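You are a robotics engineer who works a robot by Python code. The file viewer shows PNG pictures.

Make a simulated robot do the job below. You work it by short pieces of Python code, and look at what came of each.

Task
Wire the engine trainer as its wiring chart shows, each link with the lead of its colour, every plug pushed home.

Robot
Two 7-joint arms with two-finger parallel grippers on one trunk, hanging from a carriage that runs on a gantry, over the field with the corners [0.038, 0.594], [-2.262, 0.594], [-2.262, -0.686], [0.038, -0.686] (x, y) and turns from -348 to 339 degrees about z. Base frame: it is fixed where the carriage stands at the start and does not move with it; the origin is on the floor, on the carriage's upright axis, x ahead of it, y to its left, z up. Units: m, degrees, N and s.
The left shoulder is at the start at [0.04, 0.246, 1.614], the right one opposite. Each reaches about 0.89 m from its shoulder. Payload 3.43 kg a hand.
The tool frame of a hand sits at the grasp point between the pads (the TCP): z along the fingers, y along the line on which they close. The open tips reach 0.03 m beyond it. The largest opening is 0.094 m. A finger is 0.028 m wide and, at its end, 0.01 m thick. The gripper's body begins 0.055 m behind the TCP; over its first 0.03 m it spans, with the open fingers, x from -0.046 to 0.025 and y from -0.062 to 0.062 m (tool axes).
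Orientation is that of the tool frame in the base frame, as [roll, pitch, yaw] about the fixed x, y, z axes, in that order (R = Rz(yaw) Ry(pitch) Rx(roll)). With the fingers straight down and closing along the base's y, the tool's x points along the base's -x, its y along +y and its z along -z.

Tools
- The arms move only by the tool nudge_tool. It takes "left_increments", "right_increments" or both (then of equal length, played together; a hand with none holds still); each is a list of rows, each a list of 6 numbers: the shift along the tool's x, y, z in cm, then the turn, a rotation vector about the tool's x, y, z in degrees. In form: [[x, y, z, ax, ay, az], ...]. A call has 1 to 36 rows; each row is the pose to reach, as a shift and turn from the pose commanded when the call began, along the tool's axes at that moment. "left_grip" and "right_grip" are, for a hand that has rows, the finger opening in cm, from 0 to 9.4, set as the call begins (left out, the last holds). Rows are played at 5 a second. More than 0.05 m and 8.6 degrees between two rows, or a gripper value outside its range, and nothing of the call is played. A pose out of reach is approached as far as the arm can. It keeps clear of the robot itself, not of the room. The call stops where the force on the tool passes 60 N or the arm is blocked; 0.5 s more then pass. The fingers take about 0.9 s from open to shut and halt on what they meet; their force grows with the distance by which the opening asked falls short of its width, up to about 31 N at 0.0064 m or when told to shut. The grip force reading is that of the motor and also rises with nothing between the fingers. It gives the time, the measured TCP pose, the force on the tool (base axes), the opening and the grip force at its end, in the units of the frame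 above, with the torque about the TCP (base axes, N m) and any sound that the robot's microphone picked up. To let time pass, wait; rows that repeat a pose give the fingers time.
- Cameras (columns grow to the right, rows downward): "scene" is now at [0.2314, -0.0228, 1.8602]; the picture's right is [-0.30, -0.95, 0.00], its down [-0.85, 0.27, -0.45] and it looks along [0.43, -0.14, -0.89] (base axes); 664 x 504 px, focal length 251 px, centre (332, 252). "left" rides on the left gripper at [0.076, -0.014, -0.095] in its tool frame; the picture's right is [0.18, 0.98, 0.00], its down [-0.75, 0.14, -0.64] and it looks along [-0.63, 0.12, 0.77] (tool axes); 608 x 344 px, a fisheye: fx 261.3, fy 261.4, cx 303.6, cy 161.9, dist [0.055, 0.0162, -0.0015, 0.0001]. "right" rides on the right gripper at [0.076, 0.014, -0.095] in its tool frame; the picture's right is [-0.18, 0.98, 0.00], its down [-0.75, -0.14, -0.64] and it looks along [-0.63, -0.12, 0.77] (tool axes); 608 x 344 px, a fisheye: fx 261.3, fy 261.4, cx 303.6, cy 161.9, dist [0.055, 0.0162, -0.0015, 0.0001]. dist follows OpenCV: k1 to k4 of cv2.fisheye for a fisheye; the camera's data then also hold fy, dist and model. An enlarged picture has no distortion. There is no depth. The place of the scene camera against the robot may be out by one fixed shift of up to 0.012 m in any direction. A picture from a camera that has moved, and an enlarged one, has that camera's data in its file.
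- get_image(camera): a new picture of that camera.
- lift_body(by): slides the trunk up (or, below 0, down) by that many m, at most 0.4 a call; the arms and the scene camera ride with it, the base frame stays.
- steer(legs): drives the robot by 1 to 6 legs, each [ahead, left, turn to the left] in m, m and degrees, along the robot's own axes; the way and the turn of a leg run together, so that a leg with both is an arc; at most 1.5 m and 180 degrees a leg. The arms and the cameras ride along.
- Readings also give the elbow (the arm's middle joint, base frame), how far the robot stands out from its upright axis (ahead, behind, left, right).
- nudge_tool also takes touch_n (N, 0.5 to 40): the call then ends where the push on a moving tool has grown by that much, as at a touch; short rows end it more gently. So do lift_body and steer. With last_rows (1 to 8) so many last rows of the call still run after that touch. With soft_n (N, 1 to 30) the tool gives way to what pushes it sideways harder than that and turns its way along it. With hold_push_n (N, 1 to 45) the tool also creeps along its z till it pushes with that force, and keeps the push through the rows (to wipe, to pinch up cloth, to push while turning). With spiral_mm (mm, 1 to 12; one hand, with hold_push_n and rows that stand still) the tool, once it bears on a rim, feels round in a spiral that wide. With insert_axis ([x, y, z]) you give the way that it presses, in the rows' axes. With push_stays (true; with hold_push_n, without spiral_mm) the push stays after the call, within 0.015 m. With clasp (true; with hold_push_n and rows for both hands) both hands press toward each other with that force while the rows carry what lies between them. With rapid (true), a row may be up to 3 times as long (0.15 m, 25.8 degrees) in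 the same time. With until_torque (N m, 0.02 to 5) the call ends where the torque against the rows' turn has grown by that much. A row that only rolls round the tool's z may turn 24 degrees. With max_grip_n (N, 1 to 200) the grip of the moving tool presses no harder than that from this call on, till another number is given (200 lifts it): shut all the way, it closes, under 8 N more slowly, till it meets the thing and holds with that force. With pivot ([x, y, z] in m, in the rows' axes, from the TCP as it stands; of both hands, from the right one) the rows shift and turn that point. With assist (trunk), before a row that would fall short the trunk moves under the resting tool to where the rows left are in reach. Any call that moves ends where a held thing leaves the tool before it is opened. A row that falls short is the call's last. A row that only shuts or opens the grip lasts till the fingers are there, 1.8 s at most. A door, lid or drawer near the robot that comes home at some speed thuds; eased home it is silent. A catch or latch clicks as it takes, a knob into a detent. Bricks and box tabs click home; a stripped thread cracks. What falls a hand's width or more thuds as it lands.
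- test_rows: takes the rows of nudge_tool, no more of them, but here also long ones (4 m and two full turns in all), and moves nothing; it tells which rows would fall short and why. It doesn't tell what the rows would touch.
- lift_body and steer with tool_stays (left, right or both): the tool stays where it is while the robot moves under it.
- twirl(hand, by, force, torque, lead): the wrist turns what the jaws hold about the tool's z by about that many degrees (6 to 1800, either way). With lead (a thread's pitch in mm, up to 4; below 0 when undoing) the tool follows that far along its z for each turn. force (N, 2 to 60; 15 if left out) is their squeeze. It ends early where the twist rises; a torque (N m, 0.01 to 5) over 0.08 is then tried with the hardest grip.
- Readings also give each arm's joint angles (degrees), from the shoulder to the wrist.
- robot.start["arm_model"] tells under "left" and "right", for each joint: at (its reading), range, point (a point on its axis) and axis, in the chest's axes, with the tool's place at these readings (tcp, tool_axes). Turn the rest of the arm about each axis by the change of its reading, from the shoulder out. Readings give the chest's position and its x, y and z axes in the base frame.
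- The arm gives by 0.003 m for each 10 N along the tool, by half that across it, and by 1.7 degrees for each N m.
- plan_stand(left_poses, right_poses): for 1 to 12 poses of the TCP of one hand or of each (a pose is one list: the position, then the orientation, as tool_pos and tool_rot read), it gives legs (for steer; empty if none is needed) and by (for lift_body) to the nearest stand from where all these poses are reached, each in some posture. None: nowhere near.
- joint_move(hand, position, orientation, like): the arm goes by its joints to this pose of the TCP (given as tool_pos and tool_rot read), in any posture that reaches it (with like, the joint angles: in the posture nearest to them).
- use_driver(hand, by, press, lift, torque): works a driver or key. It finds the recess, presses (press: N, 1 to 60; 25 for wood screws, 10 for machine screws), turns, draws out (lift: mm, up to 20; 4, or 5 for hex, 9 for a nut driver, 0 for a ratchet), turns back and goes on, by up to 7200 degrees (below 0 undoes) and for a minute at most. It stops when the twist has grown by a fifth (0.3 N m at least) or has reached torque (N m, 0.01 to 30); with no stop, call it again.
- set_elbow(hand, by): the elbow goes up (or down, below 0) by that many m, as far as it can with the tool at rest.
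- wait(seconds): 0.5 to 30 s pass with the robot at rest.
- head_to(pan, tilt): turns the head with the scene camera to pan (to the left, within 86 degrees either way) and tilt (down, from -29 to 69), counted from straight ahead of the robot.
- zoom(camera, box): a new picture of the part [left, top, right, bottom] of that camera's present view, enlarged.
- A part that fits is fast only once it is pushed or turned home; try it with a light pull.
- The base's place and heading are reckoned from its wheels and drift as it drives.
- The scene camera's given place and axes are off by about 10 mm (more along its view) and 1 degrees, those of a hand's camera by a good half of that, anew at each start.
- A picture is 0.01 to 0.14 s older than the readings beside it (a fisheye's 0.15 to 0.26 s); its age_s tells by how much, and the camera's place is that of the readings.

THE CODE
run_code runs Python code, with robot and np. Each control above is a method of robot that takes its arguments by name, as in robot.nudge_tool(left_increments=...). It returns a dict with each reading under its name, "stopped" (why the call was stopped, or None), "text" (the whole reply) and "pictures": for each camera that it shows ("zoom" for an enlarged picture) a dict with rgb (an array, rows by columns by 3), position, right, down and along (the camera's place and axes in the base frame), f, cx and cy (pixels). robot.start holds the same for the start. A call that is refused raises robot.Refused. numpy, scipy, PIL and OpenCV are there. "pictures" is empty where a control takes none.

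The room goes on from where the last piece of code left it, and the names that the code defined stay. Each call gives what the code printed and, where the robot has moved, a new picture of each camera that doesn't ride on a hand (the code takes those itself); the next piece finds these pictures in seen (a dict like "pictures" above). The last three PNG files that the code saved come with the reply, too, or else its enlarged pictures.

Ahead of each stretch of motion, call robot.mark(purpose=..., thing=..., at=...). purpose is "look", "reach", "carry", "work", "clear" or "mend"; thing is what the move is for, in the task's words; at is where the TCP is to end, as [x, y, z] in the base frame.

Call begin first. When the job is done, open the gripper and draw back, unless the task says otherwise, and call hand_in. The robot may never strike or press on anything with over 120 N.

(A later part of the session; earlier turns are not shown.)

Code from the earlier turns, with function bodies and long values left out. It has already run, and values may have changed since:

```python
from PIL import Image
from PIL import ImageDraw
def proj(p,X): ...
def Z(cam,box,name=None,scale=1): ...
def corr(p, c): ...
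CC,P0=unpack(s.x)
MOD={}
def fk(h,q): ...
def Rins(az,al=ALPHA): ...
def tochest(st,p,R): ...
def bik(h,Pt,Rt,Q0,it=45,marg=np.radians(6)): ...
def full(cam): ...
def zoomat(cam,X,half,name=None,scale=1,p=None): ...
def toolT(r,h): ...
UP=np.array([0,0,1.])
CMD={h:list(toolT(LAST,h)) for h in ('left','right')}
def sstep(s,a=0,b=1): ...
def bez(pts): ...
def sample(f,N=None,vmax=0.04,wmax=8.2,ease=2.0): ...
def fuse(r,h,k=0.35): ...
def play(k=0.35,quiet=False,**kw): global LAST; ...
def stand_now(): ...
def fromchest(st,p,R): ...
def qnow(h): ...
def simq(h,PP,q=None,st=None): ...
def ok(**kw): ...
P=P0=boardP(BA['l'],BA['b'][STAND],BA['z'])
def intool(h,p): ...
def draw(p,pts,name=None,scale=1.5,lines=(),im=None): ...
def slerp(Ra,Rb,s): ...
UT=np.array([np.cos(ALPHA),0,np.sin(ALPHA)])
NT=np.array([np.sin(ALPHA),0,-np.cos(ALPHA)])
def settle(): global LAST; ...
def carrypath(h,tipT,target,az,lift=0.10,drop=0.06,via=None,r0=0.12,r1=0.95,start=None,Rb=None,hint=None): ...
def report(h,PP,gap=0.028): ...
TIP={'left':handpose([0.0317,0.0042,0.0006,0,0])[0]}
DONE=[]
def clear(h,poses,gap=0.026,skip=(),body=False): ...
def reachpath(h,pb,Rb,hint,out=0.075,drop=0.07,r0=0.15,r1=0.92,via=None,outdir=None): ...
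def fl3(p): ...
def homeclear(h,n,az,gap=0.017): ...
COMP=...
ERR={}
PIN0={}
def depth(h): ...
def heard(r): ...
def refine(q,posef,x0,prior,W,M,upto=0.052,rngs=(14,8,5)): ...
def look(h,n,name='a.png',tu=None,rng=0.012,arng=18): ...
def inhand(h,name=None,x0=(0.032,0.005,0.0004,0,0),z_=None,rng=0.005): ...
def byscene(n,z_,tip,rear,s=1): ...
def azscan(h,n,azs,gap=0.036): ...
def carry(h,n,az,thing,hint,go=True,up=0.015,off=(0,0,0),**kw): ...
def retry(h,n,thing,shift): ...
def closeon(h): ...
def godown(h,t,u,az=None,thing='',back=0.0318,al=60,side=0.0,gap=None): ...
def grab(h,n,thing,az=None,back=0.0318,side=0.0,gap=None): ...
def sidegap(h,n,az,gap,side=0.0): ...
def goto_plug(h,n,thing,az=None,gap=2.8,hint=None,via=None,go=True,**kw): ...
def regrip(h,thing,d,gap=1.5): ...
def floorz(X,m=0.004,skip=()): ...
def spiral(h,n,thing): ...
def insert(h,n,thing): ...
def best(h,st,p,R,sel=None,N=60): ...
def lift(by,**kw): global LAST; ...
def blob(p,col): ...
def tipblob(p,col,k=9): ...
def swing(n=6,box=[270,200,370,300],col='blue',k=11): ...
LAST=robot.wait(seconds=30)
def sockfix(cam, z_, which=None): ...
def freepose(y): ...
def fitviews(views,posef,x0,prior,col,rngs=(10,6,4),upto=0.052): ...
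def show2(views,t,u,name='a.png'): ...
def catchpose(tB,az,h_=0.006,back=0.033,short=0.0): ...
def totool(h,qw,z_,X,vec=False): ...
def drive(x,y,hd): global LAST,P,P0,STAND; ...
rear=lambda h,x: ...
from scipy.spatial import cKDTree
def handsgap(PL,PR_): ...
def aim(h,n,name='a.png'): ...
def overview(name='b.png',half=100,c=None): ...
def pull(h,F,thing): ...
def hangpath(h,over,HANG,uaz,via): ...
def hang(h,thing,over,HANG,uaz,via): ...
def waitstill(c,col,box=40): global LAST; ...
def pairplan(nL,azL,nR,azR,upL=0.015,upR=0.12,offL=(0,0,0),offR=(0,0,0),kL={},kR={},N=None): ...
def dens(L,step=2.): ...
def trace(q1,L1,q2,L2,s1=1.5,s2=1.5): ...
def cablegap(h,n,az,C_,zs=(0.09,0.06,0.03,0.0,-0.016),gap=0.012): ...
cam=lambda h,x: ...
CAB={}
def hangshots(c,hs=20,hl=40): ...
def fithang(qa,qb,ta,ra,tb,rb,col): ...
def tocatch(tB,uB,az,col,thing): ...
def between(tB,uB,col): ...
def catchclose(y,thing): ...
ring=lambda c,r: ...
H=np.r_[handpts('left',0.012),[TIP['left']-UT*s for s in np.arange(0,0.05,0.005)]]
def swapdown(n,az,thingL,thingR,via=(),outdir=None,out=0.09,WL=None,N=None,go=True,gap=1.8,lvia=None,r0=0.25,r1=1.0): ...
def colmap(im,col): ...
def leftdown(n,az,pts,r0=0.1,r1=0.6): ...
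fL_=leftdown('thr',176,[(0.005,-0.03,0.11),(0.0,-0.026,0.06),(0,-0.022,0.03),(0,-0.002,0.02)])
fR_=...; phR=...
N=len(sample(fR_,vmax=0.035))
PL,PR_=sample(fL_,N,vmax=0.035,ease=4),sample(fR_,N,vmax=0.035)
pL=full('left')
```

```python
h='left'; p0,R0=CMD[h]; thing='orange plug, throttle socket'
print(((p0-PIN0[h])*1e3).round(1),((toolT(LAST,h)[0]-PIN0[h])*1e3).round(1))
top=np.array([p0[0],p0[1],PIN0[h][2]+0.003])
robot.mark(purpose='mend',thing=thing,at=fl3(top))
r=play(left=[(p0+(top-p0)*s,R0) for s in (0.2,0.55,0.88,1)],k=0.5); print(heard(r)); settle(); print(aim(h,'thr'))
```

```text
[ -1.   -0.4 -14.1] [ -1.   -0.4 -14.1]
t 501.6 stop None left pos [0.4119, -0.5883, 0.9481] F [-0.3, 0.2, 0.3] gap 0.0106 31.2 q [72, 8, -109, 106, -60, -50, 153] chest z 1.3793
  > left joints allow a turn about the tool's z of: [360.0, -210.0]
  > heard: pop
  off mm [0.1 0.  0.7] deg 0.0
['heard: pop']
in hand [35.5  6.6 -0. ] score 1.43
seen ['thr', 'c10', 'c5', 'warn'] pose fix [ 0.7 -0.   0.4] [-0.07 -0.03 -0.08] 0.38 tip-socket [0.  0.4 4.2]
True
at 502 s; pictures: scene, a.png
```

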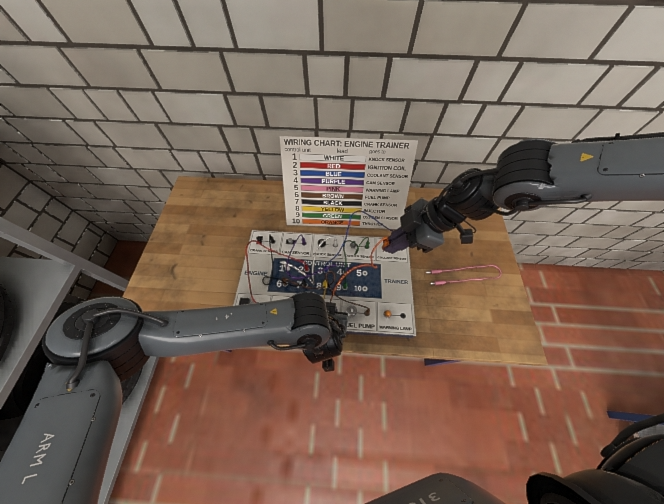

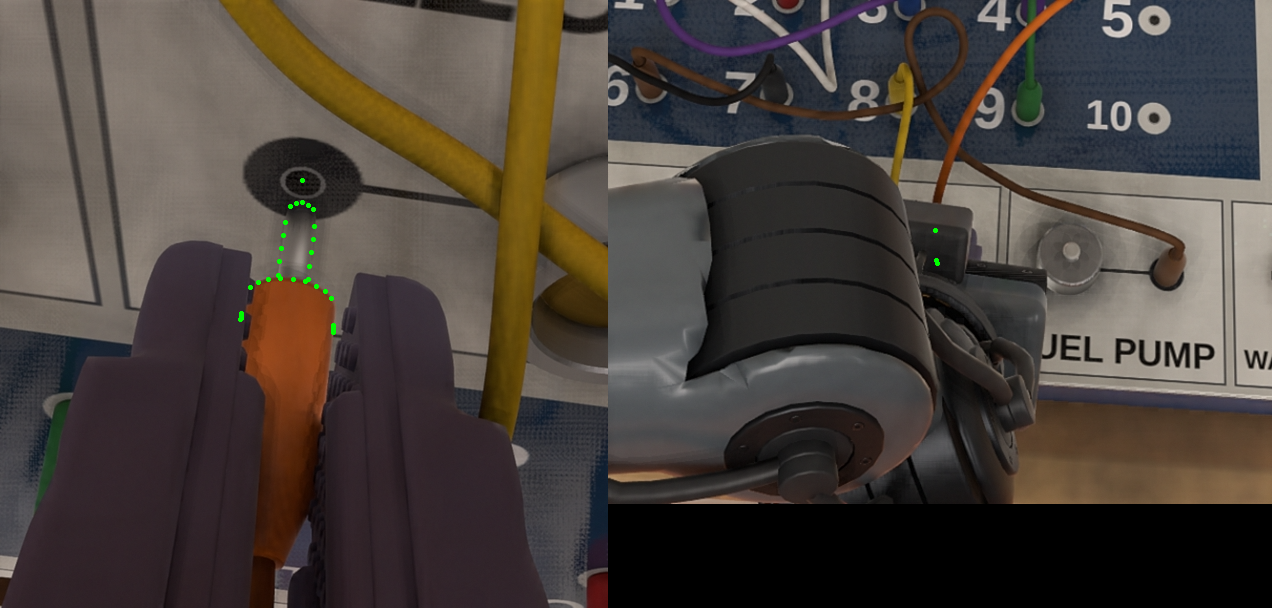

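```python
ERR['left']=ERR['left']*np.array([1,0.5,1])
print(insert('left','thr','orange plug, throttle socket'))
```

```text
fed 5.8 stop False F [-0.5, 0.3, 3.5]
pressed 14.9 F [-3.9, 0.7, 18.0] ['heard: snap'] None
pulled: depth 14.6 F [0.5, 1.9, -0.1] []
pulled: depth 14.2 F [0.2, 1.8, -1.8] []
True
at 507 s; pictures: scene, a.png
```

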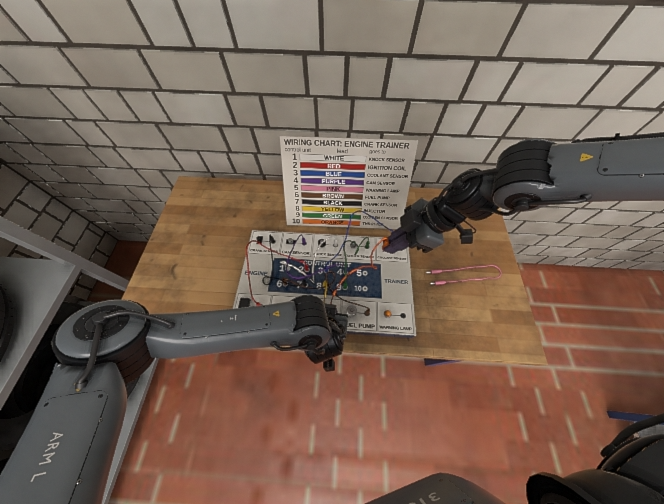

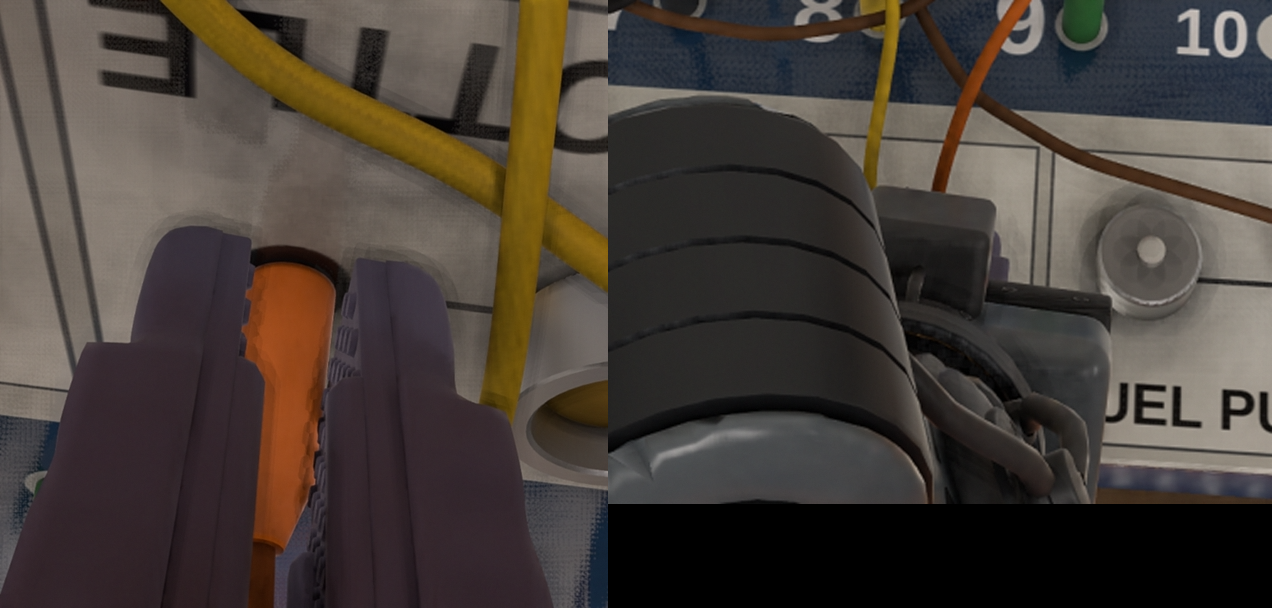

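```python
print(toolT(LAST,'left')[0],PIN0['left'],LAST['left_wrist_force'],LAST['left_torque'])
z_=Z('left',[275,75,320,120]); qt=intool('left',z_)
f_=[]
# ring's visible arc, in the tool frame
I=Image.fromarray(z_['rgb']); pw,Rw=toolT(LAST,'left')
face=TIP['left']-0.016*UT; Yv=np.array([0,1.,0])
pts=[face+0.0081*(np.cos(t)*NT+np.sin(t)*Yv) for t in np.arange(-1.2,1.21,0.1)]+[face+0.0055*(np.cos(t)*NT+np.sin(t)*Yv) for t in np.arange(-1.2,1.21,0.1)]
I=draw(qt,pts,scale=1)
z2=zoomat('left',P['inj']+UP*0.005,22); z3=zoomat('left',P['fuel']+UP*0.005,22)
im=Image.new('RGB',(1824,608)); im.paste(I,(0,0)); im.paste(Image.fromarray(z2['rgb']),(608,0)); im.paste(Image.fromarray(z3['rgb']),(1216,0)); im.save('a.png')
```

```text
[ 0.4129 -0.5893  0.9293] [ 0.41183059 -0.58847993  0.94350802] [0.2, 1.8, -1.8] [0.1, 0.1, 0.03]
at 507 s; pictures: a.png
```

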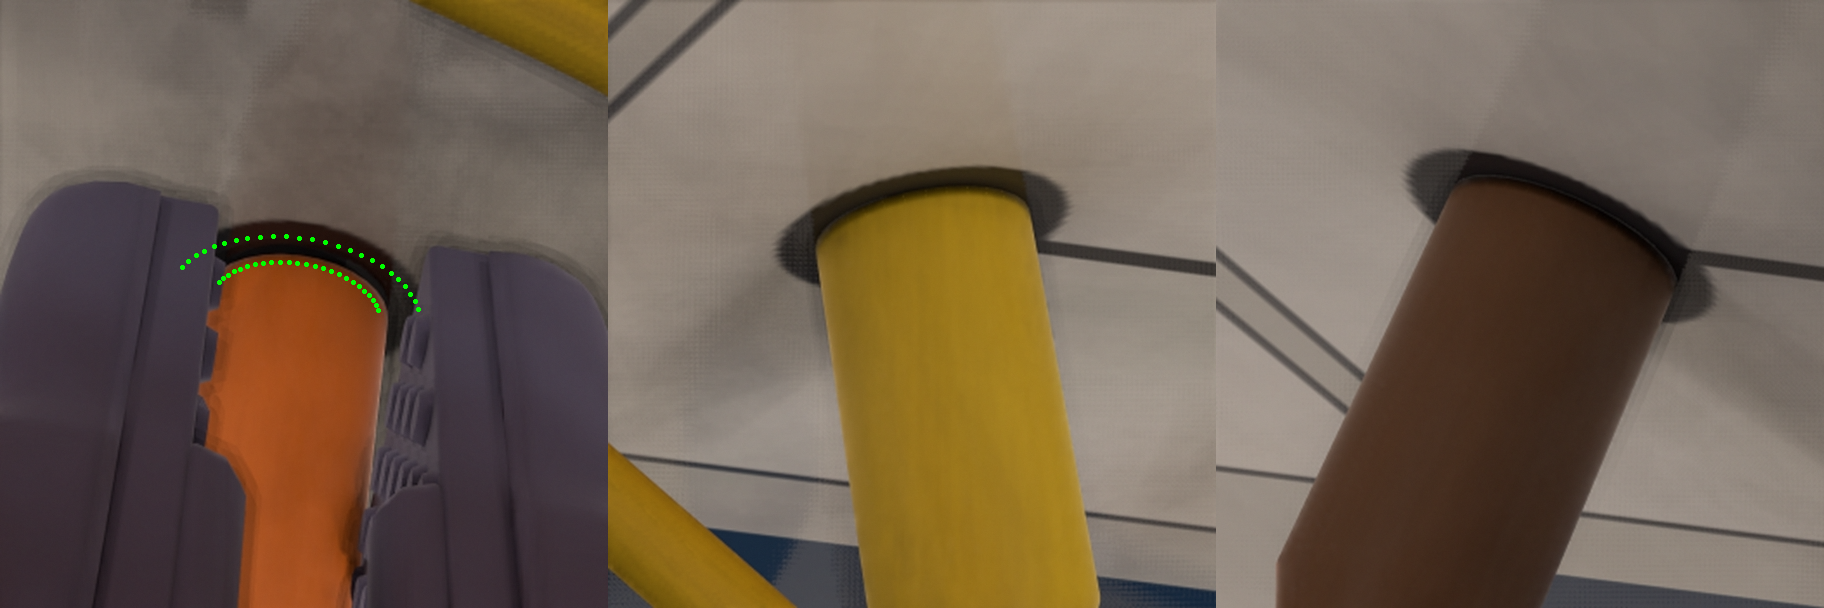

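```python
h='left'; p0,R0=CMD[h]; robot.mark(purpose='work',thing='orange plug, throttle socket, light pull',at=fl3(p0))
r=play(left=[(p0+UP*0.0011,R0)]*3,quiet=True,k=1.0); print(round(depth(h),2),r['left_wrist_force'],r['left_mean force'],heard(r))
z_=Z('left',[275,75,320,120],'a.png')
```

```text
9.51 [1.8, 1.8, -1.0] [0.67, 0.84, -0.73] []
at 508 s; pictures: scene, a.png
```

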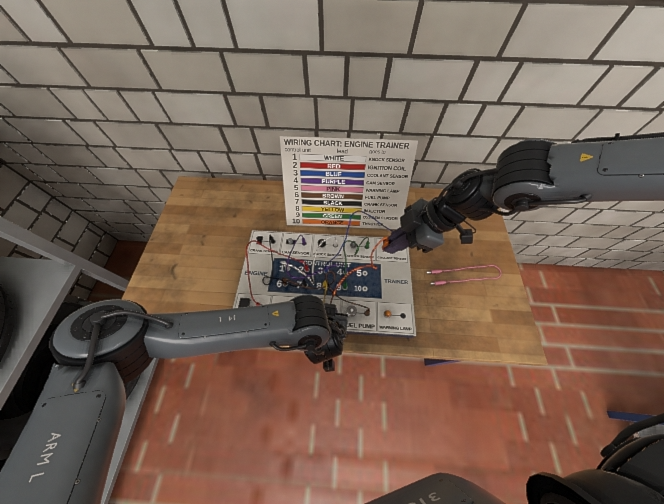

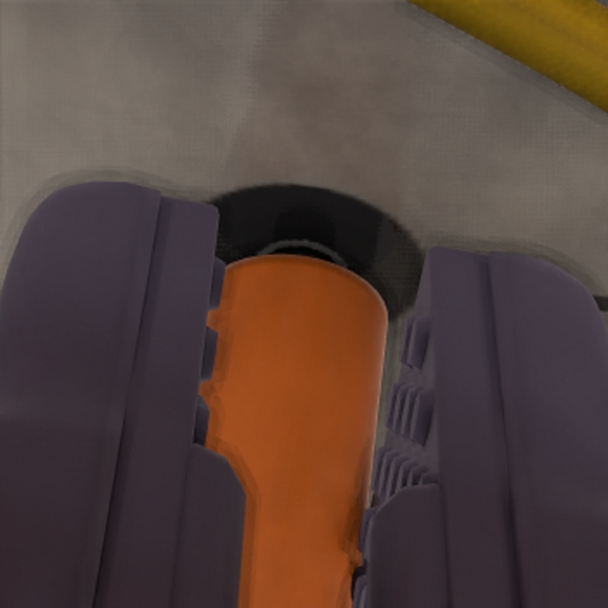

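```python
DONE.remove('thr'); print(LAST['text'])
settle(); print(round(depth('left'),2),LAST['left_wrist_force'],LAST['left_mean force'],heard(LAST))
z1=Z('left',[275,75,320,120]); z2=Z('left',[305,75,385,155]); pR=full('right'); z3=zoomat('right',P['thr']+UP*0.02,35,p=pR)
im=Image.new('RGB',(1824,608))
for i,z in enumerate((z1,z2,z3)): im.paste(Image.fromarray(z['rgb']),(608*i,0))
im.save('a.png'); print(COMP['thr'])
```

```text
clock: 508.1
left_tool_pos: [0.4111, -0.5879, 0.934]
left_tool_rot: [180.0, 30.2, 175.7]
left_wrist_force: [1.8, 1.8, -1.0]
left_mean force: [0.67, 0.84, -0.73]
left_torque: [0.06, 0.01, 0.0]
left_finger_gap: 0.0106
left_grasp_force: 30.5
left_joint angles: [71.3, 7.7, -110.6, 103.8, -56.1, -51.1, 150.6]
left_elbow: [0.2738, -0.2946, 1.2579]
right_tool_pos: [0.5409, -0.734, 1.1305]
right_tool_rot: [-179.9, 30.0, -87.4]
right_wrist_force: [0.2, 0.7, -0.4]
right_mean force: [0.07, 0.12, 0.03]
right_torque: [0.0, 0.0, -0.04]
right_finger_gap: 0.0101
right_grasp_force: 30.8
right_joint angles: [-41.9, 126.2, 21.8, 121.2, -24.9, 16.9, 79.9]
right_elbow: [0.4068, -1.0718, 1.5158]
left joints allow a turn about the tool's z of: [360.0, -210.0]
trunk travel left (down, up): [-0.535, 0.246]
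robot x, y, heading: [0.0333, -0.6644, 21.2]
stands out: [0.491, 0.094, 0.33, 0.598]
chest position: [0.0351, -0.6658, 1.3807]
chest axes: [[0.9325, 0.3611, 0.0001], [-0.3611, 0.9325, 0.0001], [-0.0001, -0.0001, 1.0]]
head pan, tilt: [-17.8, 63.3]
9.21 [2.1, -0.3, 0.2] [0.99, 0.8, 0.14] []
(0.018, 0.014)
at 509 s; pictures: scene, a.png
```

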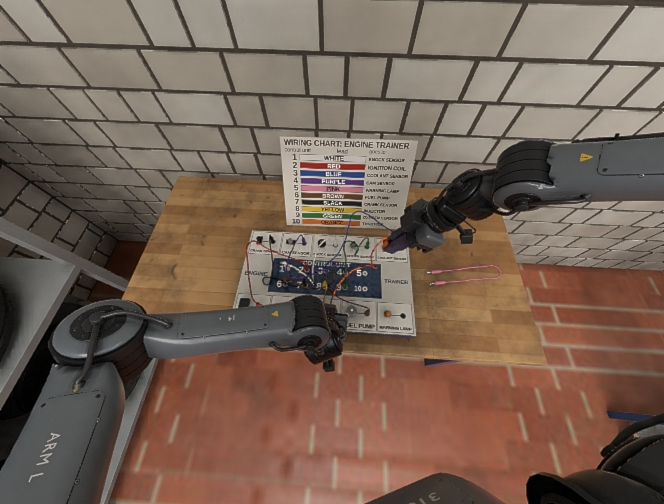

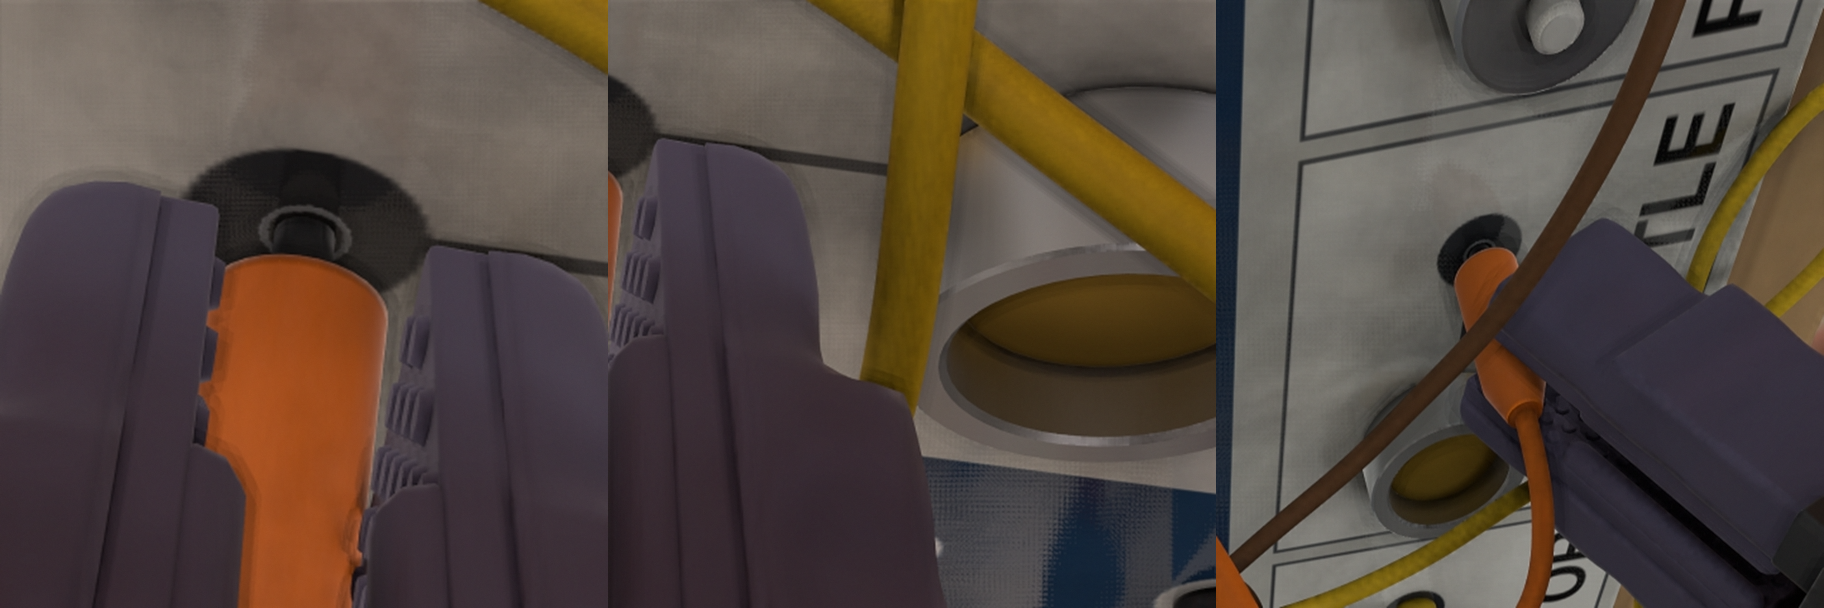

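```python
h='left'; thing='orange plug, throttle socket'; fuse(LAST,h,1.0); p0,R0=CMD[h]
top=np.array([p0[0],p0[1],PIN0[h][2]+0.0025])
robot.mark(purpose='mend',thing=thing,at=fl3(top))
r=play(left=[(p0+(top-p0)*s,R0) for s in (0.25,0.65,0.92,1)],k=0.5,quiet=True); print('out',round(depth(h),1),r['left_wrist_force'],heard(r))
robot.mark(purpose='work',thing=thing,at=fl3(PIN0[h]-UP*0.016))
p0,R0=CMD[h]; p0=np.array([p0[0]+0.0003,p0[1],p0[2]]); tot=0
for dz in (0.007,0.003,0.003,0.003,0.003,0.002,0.002,0.002,0.002):
    p1=np.array([p0[0],p0[1],CMD[h][0][2]-dz]) if tot==0 else CMD[h][0]-UP*dz; tot+=dz
    r=play(left=[((CMD[h][0]+p1)/2,R0),(p1,R0)],quiet=True,k=0.0); F=r['left_wrist_force']
    print('cmd',round(tot*1e3-2.5,1),'depth',round(depth(h),1),F,r['left_torque'],r['chest position'][2],heard(r),r['stopped'])
    if F[2]>16 or (tot<0.008 and F[2]>6): break
```

```text
out -1.4 [0.7, 0.0, 0.1] ['heard: pop']
cmd 4.5 depth 4.0 [-1.0, -0.6, 2.6] [0.01, -0.03, 0.0] 1.3811 [] None
cmd 7.5 depth 7.8 [1.2, -0.2, 1.6] [0.0, -0.04, -0.01] 1.381 [] None
cmd 10.5 depth 9.8 [-1.1, 0.4, 6.0] [0.02, -0.1, 0.03] 1.3811 [] None
cmd 13.5 depth 10.5 [-2.3, 1.6, 9.8] [0.03, -0.09, 0.04] 1.3811 [] None
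cmd 16.5 depth 15.5 [-2.4, 0.4, 7.5] [0.02, -0.07, 0.04] 1.381 ['heard: snap'] None
cmd 18.5 depth 15.6 [-3.3, -0.8, 14.6] [-0.06, -0.12, 0.0] 1.3812 [] None
cmd 20.5 depth 15.6 [-3.9, 0.5, 16.2] [0.03, -0.12, -0.02] 1.3811 [] None
at 515 s; pictures: scene
```

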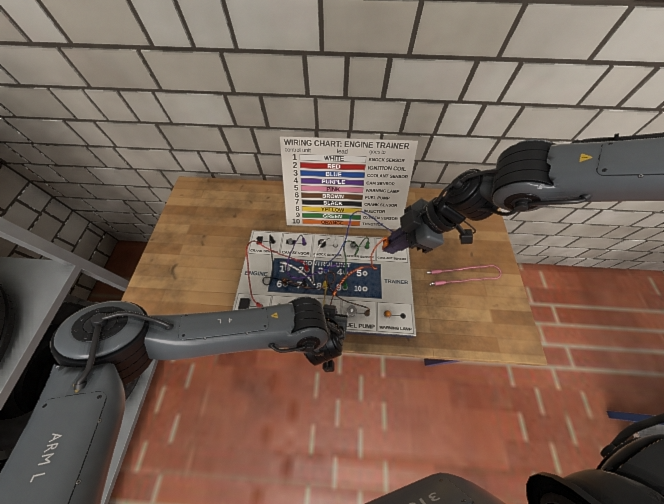

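```python
robot.mark(purpose='work',thing=thing+', light pull',at=fl3(toolT(LAST,h)[0]))
d0=depth(h); c=20.5
for dz in (0.0045,0.0012,0.001,0.0008,0.0008,0.0008):
    p1=CMD[h][0]+UP*dz; c-=dz*1e3
    r=play(left=[(p1,R0)]*4,quiet=True,k=0.0); F=r['left_mean force']
    print('cmd',round(c,1),'depth',round(depth(h),2),r['left_wrist_force'],F,r['left_torque'],r['chest position'][2],heard(r))
    if F[2]<-3 or d0-depth(h)>0.8: break
settle(); print(round(depth(h),2),LAST['left_mean force']); z1=Z('left',[275,75,320,120],'a.png')
```

```text
cmd 16.0 depth 15.31 [-1.1, 0.3, 5.4] [-0.57, -0.76, 5.73] [-0.03, -0.13, -0.02] 1.381 []
cmd 14.8 depth 15.41 [-1.1, -0.9, 2.2] [-0.47, -0.4, 2.94] [-0.04, -0.08, -0.04] 1.381 []
cmd 13.8 depth 15.31 [0.9, -0.7, 0.6] [0.3, -1.64, -0.11] [-0.11, -0.04, -0.01] 1.381 []
cmd 13.0 depth 15.21 [0.8, -0.9, -1.2] [0.75, -0.91, 0.12] [-0.07, 0.07, -0.04] 1.3809 []
cmd 12.2 depth 14.91 [0.6, -2.2, -1.0] [0.87, -1.53, -1.21] [-0.04, 0.11, -0.04] 1.381 []
cmd 11.4 depth 14.91 [0.3, -2.3, -1.3] [1.11, -1.78, -1.07] [-0.07, 0.1, -0.06] 1.381 []
14.91 [0.4, -2.37, -0.8]
at 521 s; pictures: scene, a.png
```

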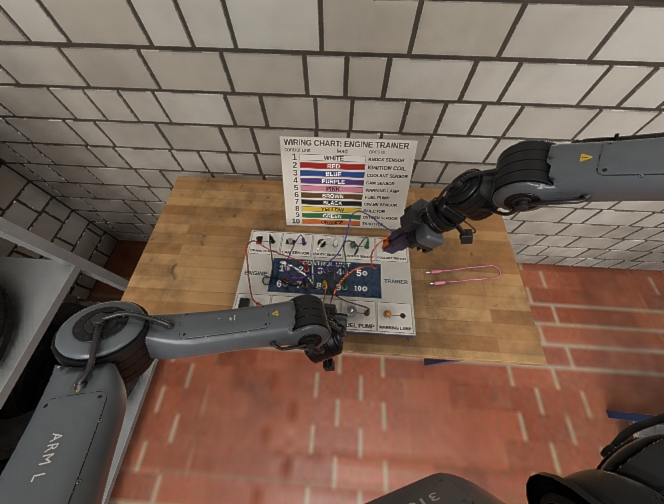

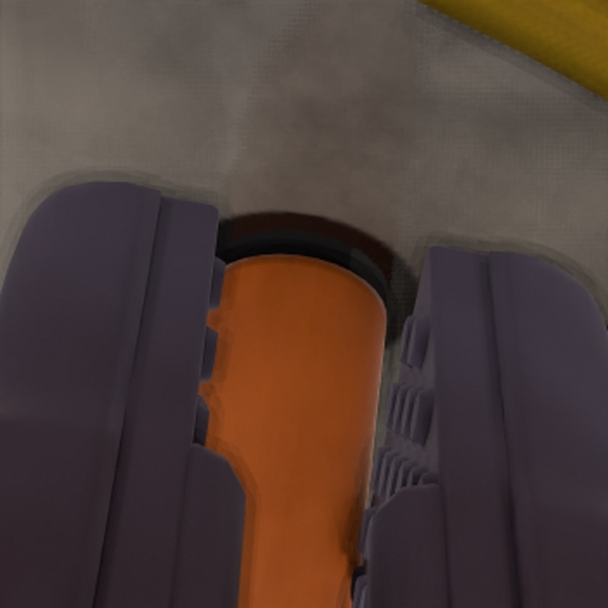

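```python
robot.mark(purpose='work',thing=thing,at=fl3(PIN0[h]-UP*0.016))
p0=CMD[h][0].copy()
r=play(left=[(p0-UP*z,R0) for z in (0.003,0.006,0.0085,0.0085,0.0085)],quiet=True,k=0.0); print(round(depth(h),2),r['left_mean force'],heard(r))
p0=CMD[h][0].copy()
r=play(left=[(p0+UP*z,R0) for z in (0.0025,0.0042,0.0042,0.0042)],quiet=True,k=0.0); print(round(depth(h),2),r['left_mean force'],heard(r))
settle(); z1=Z('left',[275,75,320,120],'b.png')
def plugsheet(cam,names,name='a.png',mm=16,S=300):
    p=full(cam); q=corr(p,CC[cam]); T=[]
    for n in names:
        uv=proj(q,P[n]+UP*0.004); d=np.linalg.norm(P[n]-q['position'])
        if not(8<uv[0]<p['rgb'].shape[1]-8 and 8<uv[1]<p['rgb'].shape[0]-8): continue
        hf=max(8,p['f']*mm*1e-3/d); z_=Z(cam,[uv[0]-hf,uv[1]-hf,uv[0]+hf,uv[1]+hf]) if min(uv)>hf and uv[0]+hf<p['rgb'].shape[1] and uv[1]+hf<p['rgb'].shape[0] else None
        if z_ is None: continue
        I=Image.fromarray(z_['rgb']).resize((S,S),Image.LANCZOS); ImageDraw.Draw(I).text((5,5),'%s %.0fdeg'%(n,np.degrees(np.arcsin((q['position'][2]-P[n][2])/d))),fill=(0,255,0)); T.append(I)
    W_=5; im=Image.new('RGB',(S*W_,S*((len(T)+W_-1)//W_)))
    for i,I in enumerate(T): im.paste(I,(S*(i%W_),S*(i//W_)))
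    im.save(name)
plugsheet('left',DONE,'a.png'); plugsheet('right',DONE,'c.png')
```

```text
16.01 [-4.02, 1.33, 9.16] []
15.81 [-0.59, 0.03, 2.46] []
at 524 s; pictures: scene, b.png, a.png, c.png
```

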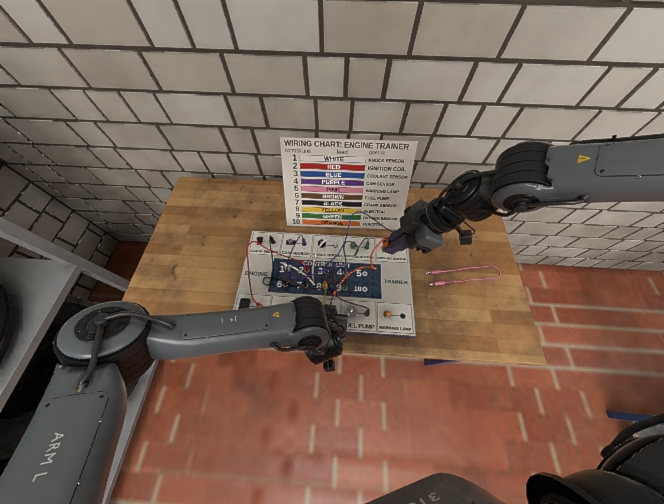

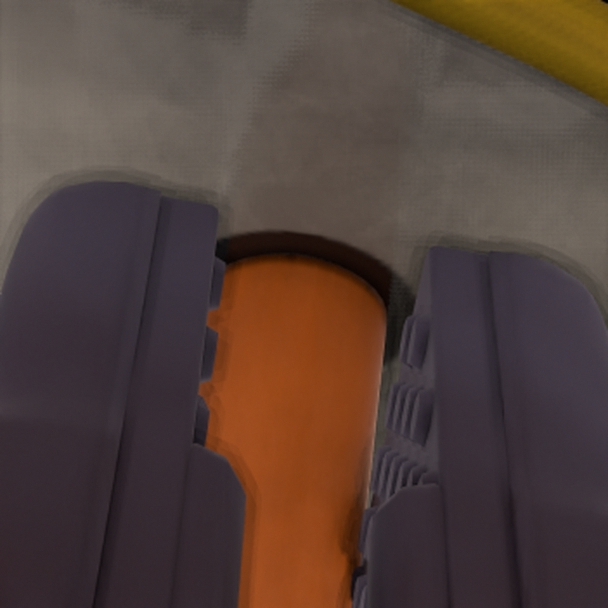

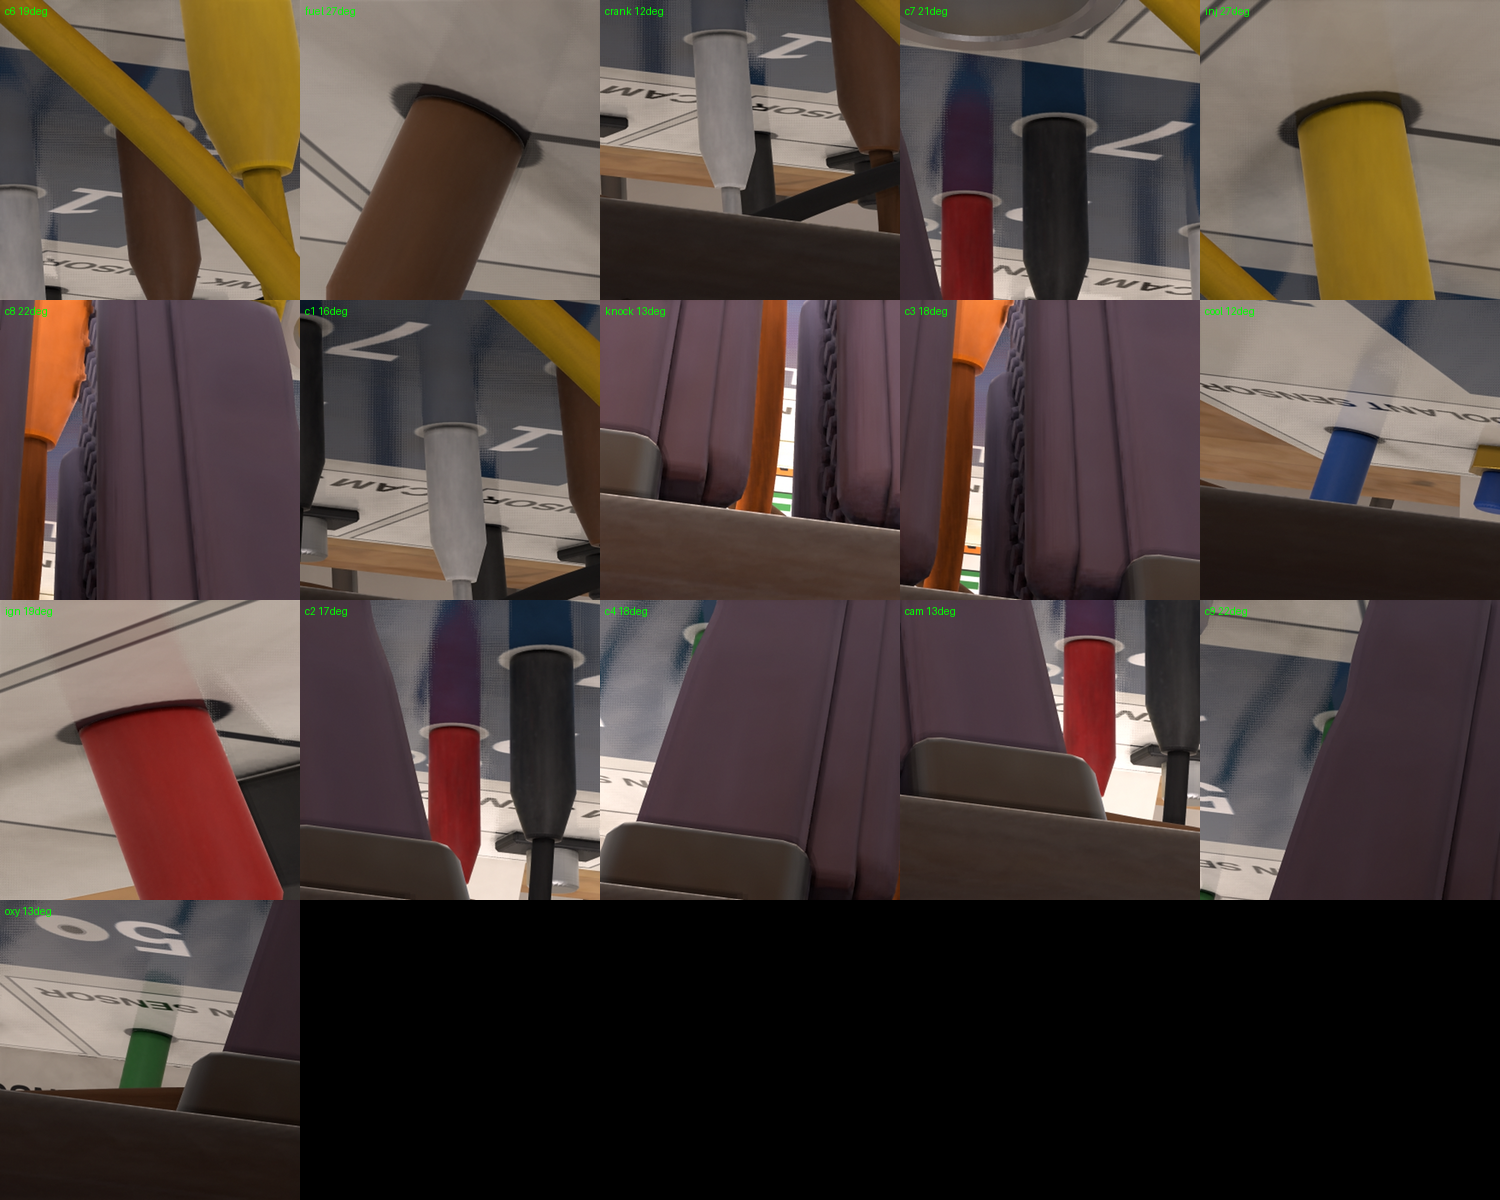

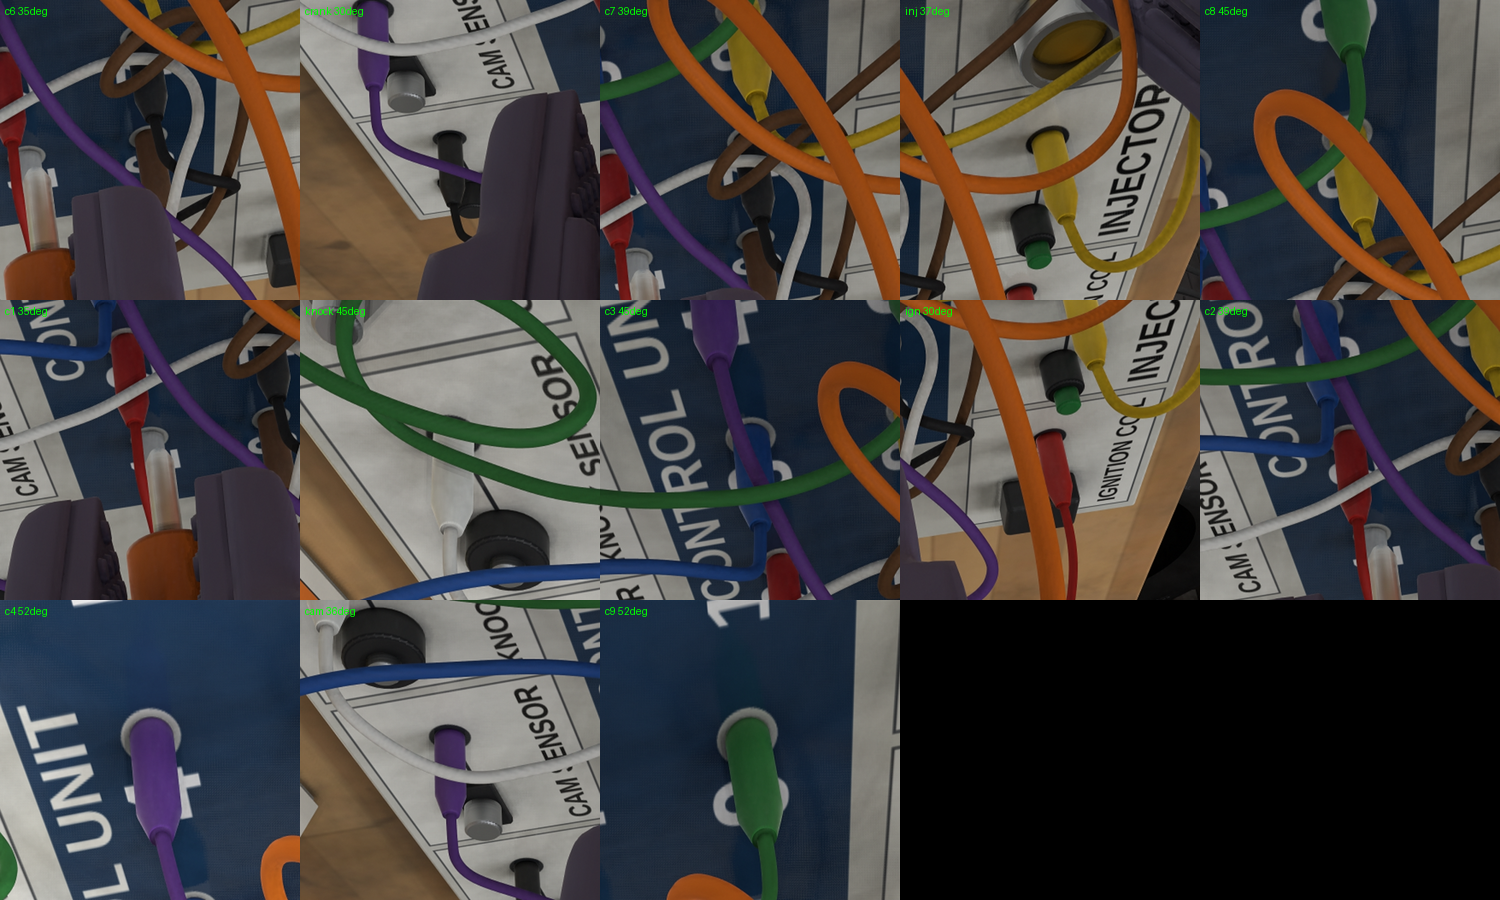

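```python
DONE.append('thr'); fuse(LAST,'left',1.0)
for az in (140,155,170):
    R=Rins(az); print('warn',az,best('left',stand_now(),P['warn']-UP*0.016-R@TIP['left'],R),homeclear('left','warn',az))
WAITL=(np.array([0.335,-0.58,1.13]),Rins(150))
swapdown('c10',272,'orange plug, throttle socket','orange lead to socket 10',via=[(0,0,0.09)],outdir=(-0.28,-0.1,0.95),out=0.11,r0=0.2,r1=0.95)
```

```text
warn 140 ([37, -7, -80, 82, -44, -57, 71], 15) (np.float64(4.8), 'warn')
warn 155 ([26, -8, -78, 84, -20, -71, 56], 14) (np.float64(9.4), 'warn')
warn 170 ([27, -11, -84, 81, -5, -77, 62], 11) (np.float64(15.9), 'warn')
11 (np.float64(0.0261), np.float64(5.35)) clear [-19, -1, 24, 81, 106, 131, 162, 183, 208, 245, 248]
[[  74.    7. -103.  113.  -76.  -50.  167.    0.]
 [  84.   12.  -94.  129.  -82.  -36.  163.    0.]
 [  86.   18.  -89.  137.  -79.  -31.  153.    0.]] maxerr 0.2
in reach True
11 (np.float64(0.0257), np.float64(0.03)) clear [205, 196, 181, 159, 135, 109, 84, 62, 46, 36, 33]
[[-51. 128.  23. 121. -20.  10.  79.   0.]
 [-64. 145.  11. 115.   5.   2.  82.   5.]
 [-64. 145.   9. 116.   6.   1.  82.  31.]] maxerr 31.3
in reach False
test: right hand would fall short: row 9, 10, 11 (row 9: joint 1, 2 at its end (1 is at the shoulder); short by 0.005 m and 0.0 degrees; another posture of the arm reaches the last pose; with assist the robot looks for a place from which the rows are in reach)
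[168, 156, 139, 132, 115, 118, 124, 135, 155, 171, 175]
at 524 s; pictures: scene
```

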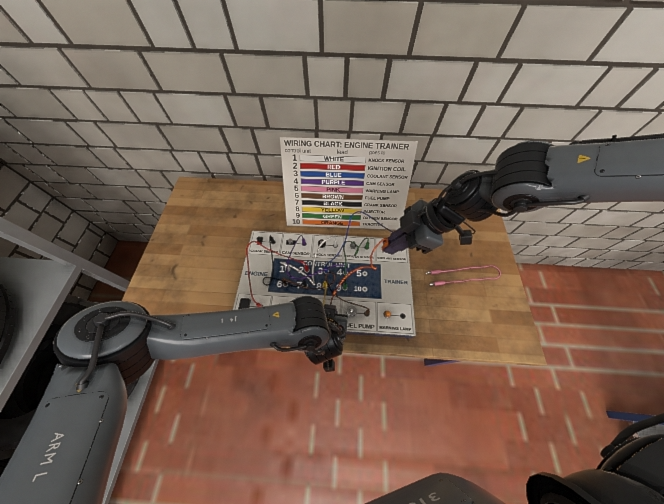

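```python
def jac(h,q):
    p,R,pts,axs=fk(h,q); return np.r_[np.cross(axs,p-pts).T,axs.T]
def nullpath(h,sg,n=40,step=4):
    q=qnow(h).copy(); st=stand_now(); p,R=tochest(st,*CMD[h]); out=[]; v0=None
    for i in range(n):
        v=np.linalg.svd(jac(h,q))[2][-1]
        if v0 is None:
            dz=fk(h,q+v*1e-3)[2][3][2]-fk(h,q)[2][3][2]; v=v*np.sign(dz)*sg
        else: v=v*np.sign(v@v0)
        v0=v; Q,e=bik(h,p[None],R[None],(q+np.radians(step)*v)[None],it=8,marg=np.radians(1)); q=Q[0]; out.append(q.copy())
    return out
pa,Ra=CMD['right']; tg=P['c10']-UP*0.016; DOWN=[((pa*(1-s)+s*(tg-Ra@TIP['right'])),Ra) for s in np.linspace(0.1,1,10)]
for sg in(-1,1):
  print(sg)
  for q in nullpath('right',sg,48 if sg<0 else 16)[3::4]:
    Q=simq('right',DOWN,q=q); print(np.degrees(q).round().astype(int).tolist(),fromchest(stand_now(),fk('right',q)[2][3],np.eye(3))[0].round(3).tolist(),'->',Q[-1].round().astype(int).tolist())
print(np.degrees(MOD['right']['lo']).round(),np.degrees(MOD['right']['hi']).round())
```

```text
-1
[-48, 120, 32, 121, -33, 15, 77] [0.408, -1.09, 1.488] -> [-64, 145, 8, 116, 7, 1, 81, 60]
[-56, 116, 43, 120, -40, 14, 75] [0.408, -1.103, 1.459] -> [-64, 145, 8, 116, 7, 1, 81, 60]
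[-64, 113, 54, 120, -46, 13, 73] [0.407, -1.11, 1.435] -> [-64, 145, 8, 116, 7, 1, 81, 60]
[-65, 113, 55, 120, -47, 12, 73] [0.407, -1.111, 1.433] -> [-64, 145, 8, 116, 7, 1, 81, 60]
[-65, 113, 55, 120, -47, 12, 73] [0.407, -1.111, 1.433] -> [-64, 145, 8, 116, 7, 1, 81, 60]
[-65, 113, 55, 120, -47, 12, 73] [0.407, -1.111, 1.433] -> [-64, 145, 8, 116, 7, 1, 81, 60]
[-65, 113, 55, 120, -47, 12, 73] [0.407, -1.111, 1.433] -> [-64, 145, 8, 116, 7, 1, 81, 60]
[-65, 113, 55, 120, -47, 12, 73] [0.407, -1.111, 1.433] -> [-64, 145, 8, 116, 7, 1, 81, 60]
[-65, 113, 55, 120, -47, 12, 73] [0.407, -1.111, 1.433] -> [-64, 145, 8, 116, 7, 1, 81, 60]
[-65, 113, 55, 120, -47, 12, 73] [0.407, -1.111, 1.433] -> [-64, 145, 8, 116, 7, 1, 81, 60]
[-65, 113, 55, 120, -47, 12, 73] [0.407, -1.111, 1.433] -> [-64, 145, 8, 116, 7, 1, 81, 60]
[-65, 113, 55, 120, -47, 12, 73] [0.407, -1.111, 1.433] -> [-64, 145, 8, 116, 7, 1, 81, 60]
1
[-39, 133, 13, 121, -15, 17, 83] [0.409, -1.044, 1.55] -> [-64, 145, 8, 116, 7, 1, 81, 60]
[-37, 141, 5, 122, -4, 18, 87] [0.409, -1.01, 1.578] -> [-64, 145, 8, 116, 7, 1, 81, 60]
[-37, 146, 2, 122, 2, 18, 89] [0.409, -0.988, 1.591] -> [-64, 145, 8, 116, 7, 1, 81, 60]
[-37, 146, 2, 122, 2, 18, 89] [0.409, -0.988, 1.591] -> [-64, 145, 8, 116, 7, 1, 81, 60]
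[ -66.  -23. -147.    2.  -84. -115. -172.] [170. 147. 147. 144.  84. 115. 172.]
at 524 s; pictures: none, as the robot has not moved
```

```python
st=stand_now(); lo,hi=np.degrees(MOD['right']['lo']),np.degrees(MOD['right']['hi'])
def trydown(az,dz):
    Rb=Rins(az); ta=pa+Ra@TIP['right']; q=qnow('right'); Qs=[]
    for s in np.linspace(0.05,1,20):
        R=slerp(Ra,Rb,min(1,s*1.5)); p=ta*(1-s)+s*(P['c10']-UP*0.022)-R@TIP['right']
        Q=simq('right',[(p,R)],q=q,st=(st[0],st[1],st[2],st[3]+dz*min(1,s*1.5)))[0]; q=np.radians(Q[:7]); Qs.append(Q)
    return Qs[-1].round().astype(int).tolist()
for dz in (0,-0.06,-0.10,-0.14):
    for az in (215,235,255,272,290,310): print(dz,az,trydown(az,dz),homeclear('right','c10',az) if dz==0 else '')
```

```text
0 215 [-64, 145, 13, 128, -5, -32, 136, 85] (np.float64(16.8), 'fuel plug')
0 235 [-64, 145, 9, 124, 3, -22, 114, 72] (np.float64(27.4), 'fuel plug')
0 255 [-64, 145, 7, 120, 7, -10, 95, 65] (np.float64(40.3), 'fuel plug')
0 272 [-64, 145, 7, 116, 7, 1, 81, 65] (np.float64(44.6), 'fuel plug')
0 290 [-64, 145, 9, 112, 3, 12, 66, 71] (np.float64(47.4), 'c9 plug')
0 310 [-64, 145, 12, 109, -3, 22, 48, 83] (np.float64(41.8), 'c9 plug')
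-0.06 215 [-64, 145, 19, 130, -13, -36, 141, 37] 
-0.06 235 [-64, 145, 13, 126, 0, -26, 116, 19] 
-0.06 255 [-64, 145, 10, 121, 6, -11, 96, 10] 
-0.06 272 [-64, 145, 10, 115, 5, 2, 82, 10] 
-0.06 290 [-64, 145, 13, 110, 1, 15, 67, 18] 
-0.06 310 [-64, 145, 17, 106, -7, 26, 49, 34] 
-0.1 215 [-64, 145, 26, 132, -22, -37, 148, 8] 
-0.1 235 [-64, 137, 23, 129, -13, -27, 116, 0] 
-0.1 255 [-64, 131, 24, 124, -12, -11, 92, 0] 
-0.1 272 [-64, 132, 24, 118, -13, 3, 77, 0] 
-0.1 290 [-64, 137, 23, 111, -13, 17, 63, 0] 
-0.1 310 [-64, 145, 21, 104, -11, 30, 50, 3] 
-0.14 215 [-60, 143, 31, 135, -32, -35, 153, 0] 
-0.14 235 [-58, 132, 27, 133, -21, -24, 119, 0] 
-0.14 255 [-56, 129, 24, 127, -18, -8, 95, 0] 
-0.14 272 [-56, 130, 24, 122, -17, 6, 79, 0] 
-0.14 290 [-57, 135, 24, 115, -17, 19, 65, 0] 
-0.14 310 [-59, 142, 23, 107, -17, 33, 50, 0]
at 524 s; pictures: none, as the robot has not moved
```

```python
for WL in ((np.array([0.335,-0.68,1.16]),Rins(148)),(np.array([0.33,-0.66,1.17]),Rins(140))):
    fL_,ph=reachpath('left',*WL,0,out=0.11,drop=0.0,r0=0.2,r1=0.95,outdir=(-0.28,-0.1,0.95)); PL=sample(fL_)
    print('retreat',report('left',PL,0.018)); q=np.radians(simq('left',PL)[-1][:7])
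    tB_=np.array([0.455,-0.775,1.015]); pc,Rc=catchpose(tB_,145); seq=[(WL[0]*(1-s)+pc*s,slerp(WL[1],Rc,s)) for s in np.linspace(0.1,1,10)]
    Q=simq('left',seq,q=q); print('catch',Q[-1].round()); q=np.radians(Q[-1][:7])
    for az in (145,155):
        R=Rins(az); ph_=P['warn']-UP*0.022-R@TIP['left']; seq=[(pc*(1-s)+ph_*s,slerp(Rc,R,s)) for s in np.linspace(0.1,1,10)]
        print(az,simq('left',seq,q=q)[[4,-1]].round().astype(int).tolist())
    print('gap to right hand at socket 10',handsgap([(WL[0]-UP*0.14,WL[1]),(WL[0],WL[1])],[(P['c10']-UP*0.016-Ra@TIP['right'],Ra),(pa,Ra)]),clear('left',[(WL[0]-UP*0.14,WL[1])]))
```

```text
9 (np.float64(0.0384), np.float64(6.64)) clear [-16, 11, 79, 115, 150, 189, 225, 272, 278]
[[ 76.   6. -99. 117. -82. -46. 170.   2.]
 [ 91.   0. -92. 126. -82. -29. 168.   0.]
 [ 93.  -2. -88. 128. -82. -26. 165.   0.]] maxerr 4.8
in reach True
retreat True
catch [ 83. -12. -99.  95. -62. -30. 134.   0.]
145 [[76, -15, -107, 89, -53, -34, 128, 0], [70, -18, -115, 81, -42, -35, 122, 0]]
155 [[76, -16, -106, 88, -56, -36, 134, 0], [68, -21, -114, 79, -48, -40, 134, 0]]
gap to right hand at socket 10 [92, 135] [138]
10 (np.float64(0.0351), np.float64(7.2)) clear [-17, 8, 73, 106, 139, 178, 213, 266, 283, 288]
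[[  76.    6. -100.  116.  -81.  -47.  170.    0.]
 [  87.    6.  -91.  127.  -82.  -31.  162.    0.]
 [  90.    5.  -84.  131.  -81.  -23.  152.    0.]] maxerr 0.0
in reach True
retreat True
catch [ 80. -12. -96.  94. -64. -32. 131.   0.]
145 [[74, -14, -104, 89, -54, -36, 126, 0], [67, -17, -113, 81, -43, -37, 119, 0]]
155 [[73, -15, -104, 88, -57, -38, 132, 0], [65, -19, -112, 79, -49, -42, 130, 0]]
gap to right hand at socket 10 [106, 144] [148]
at 524 s; pictures: scene
```

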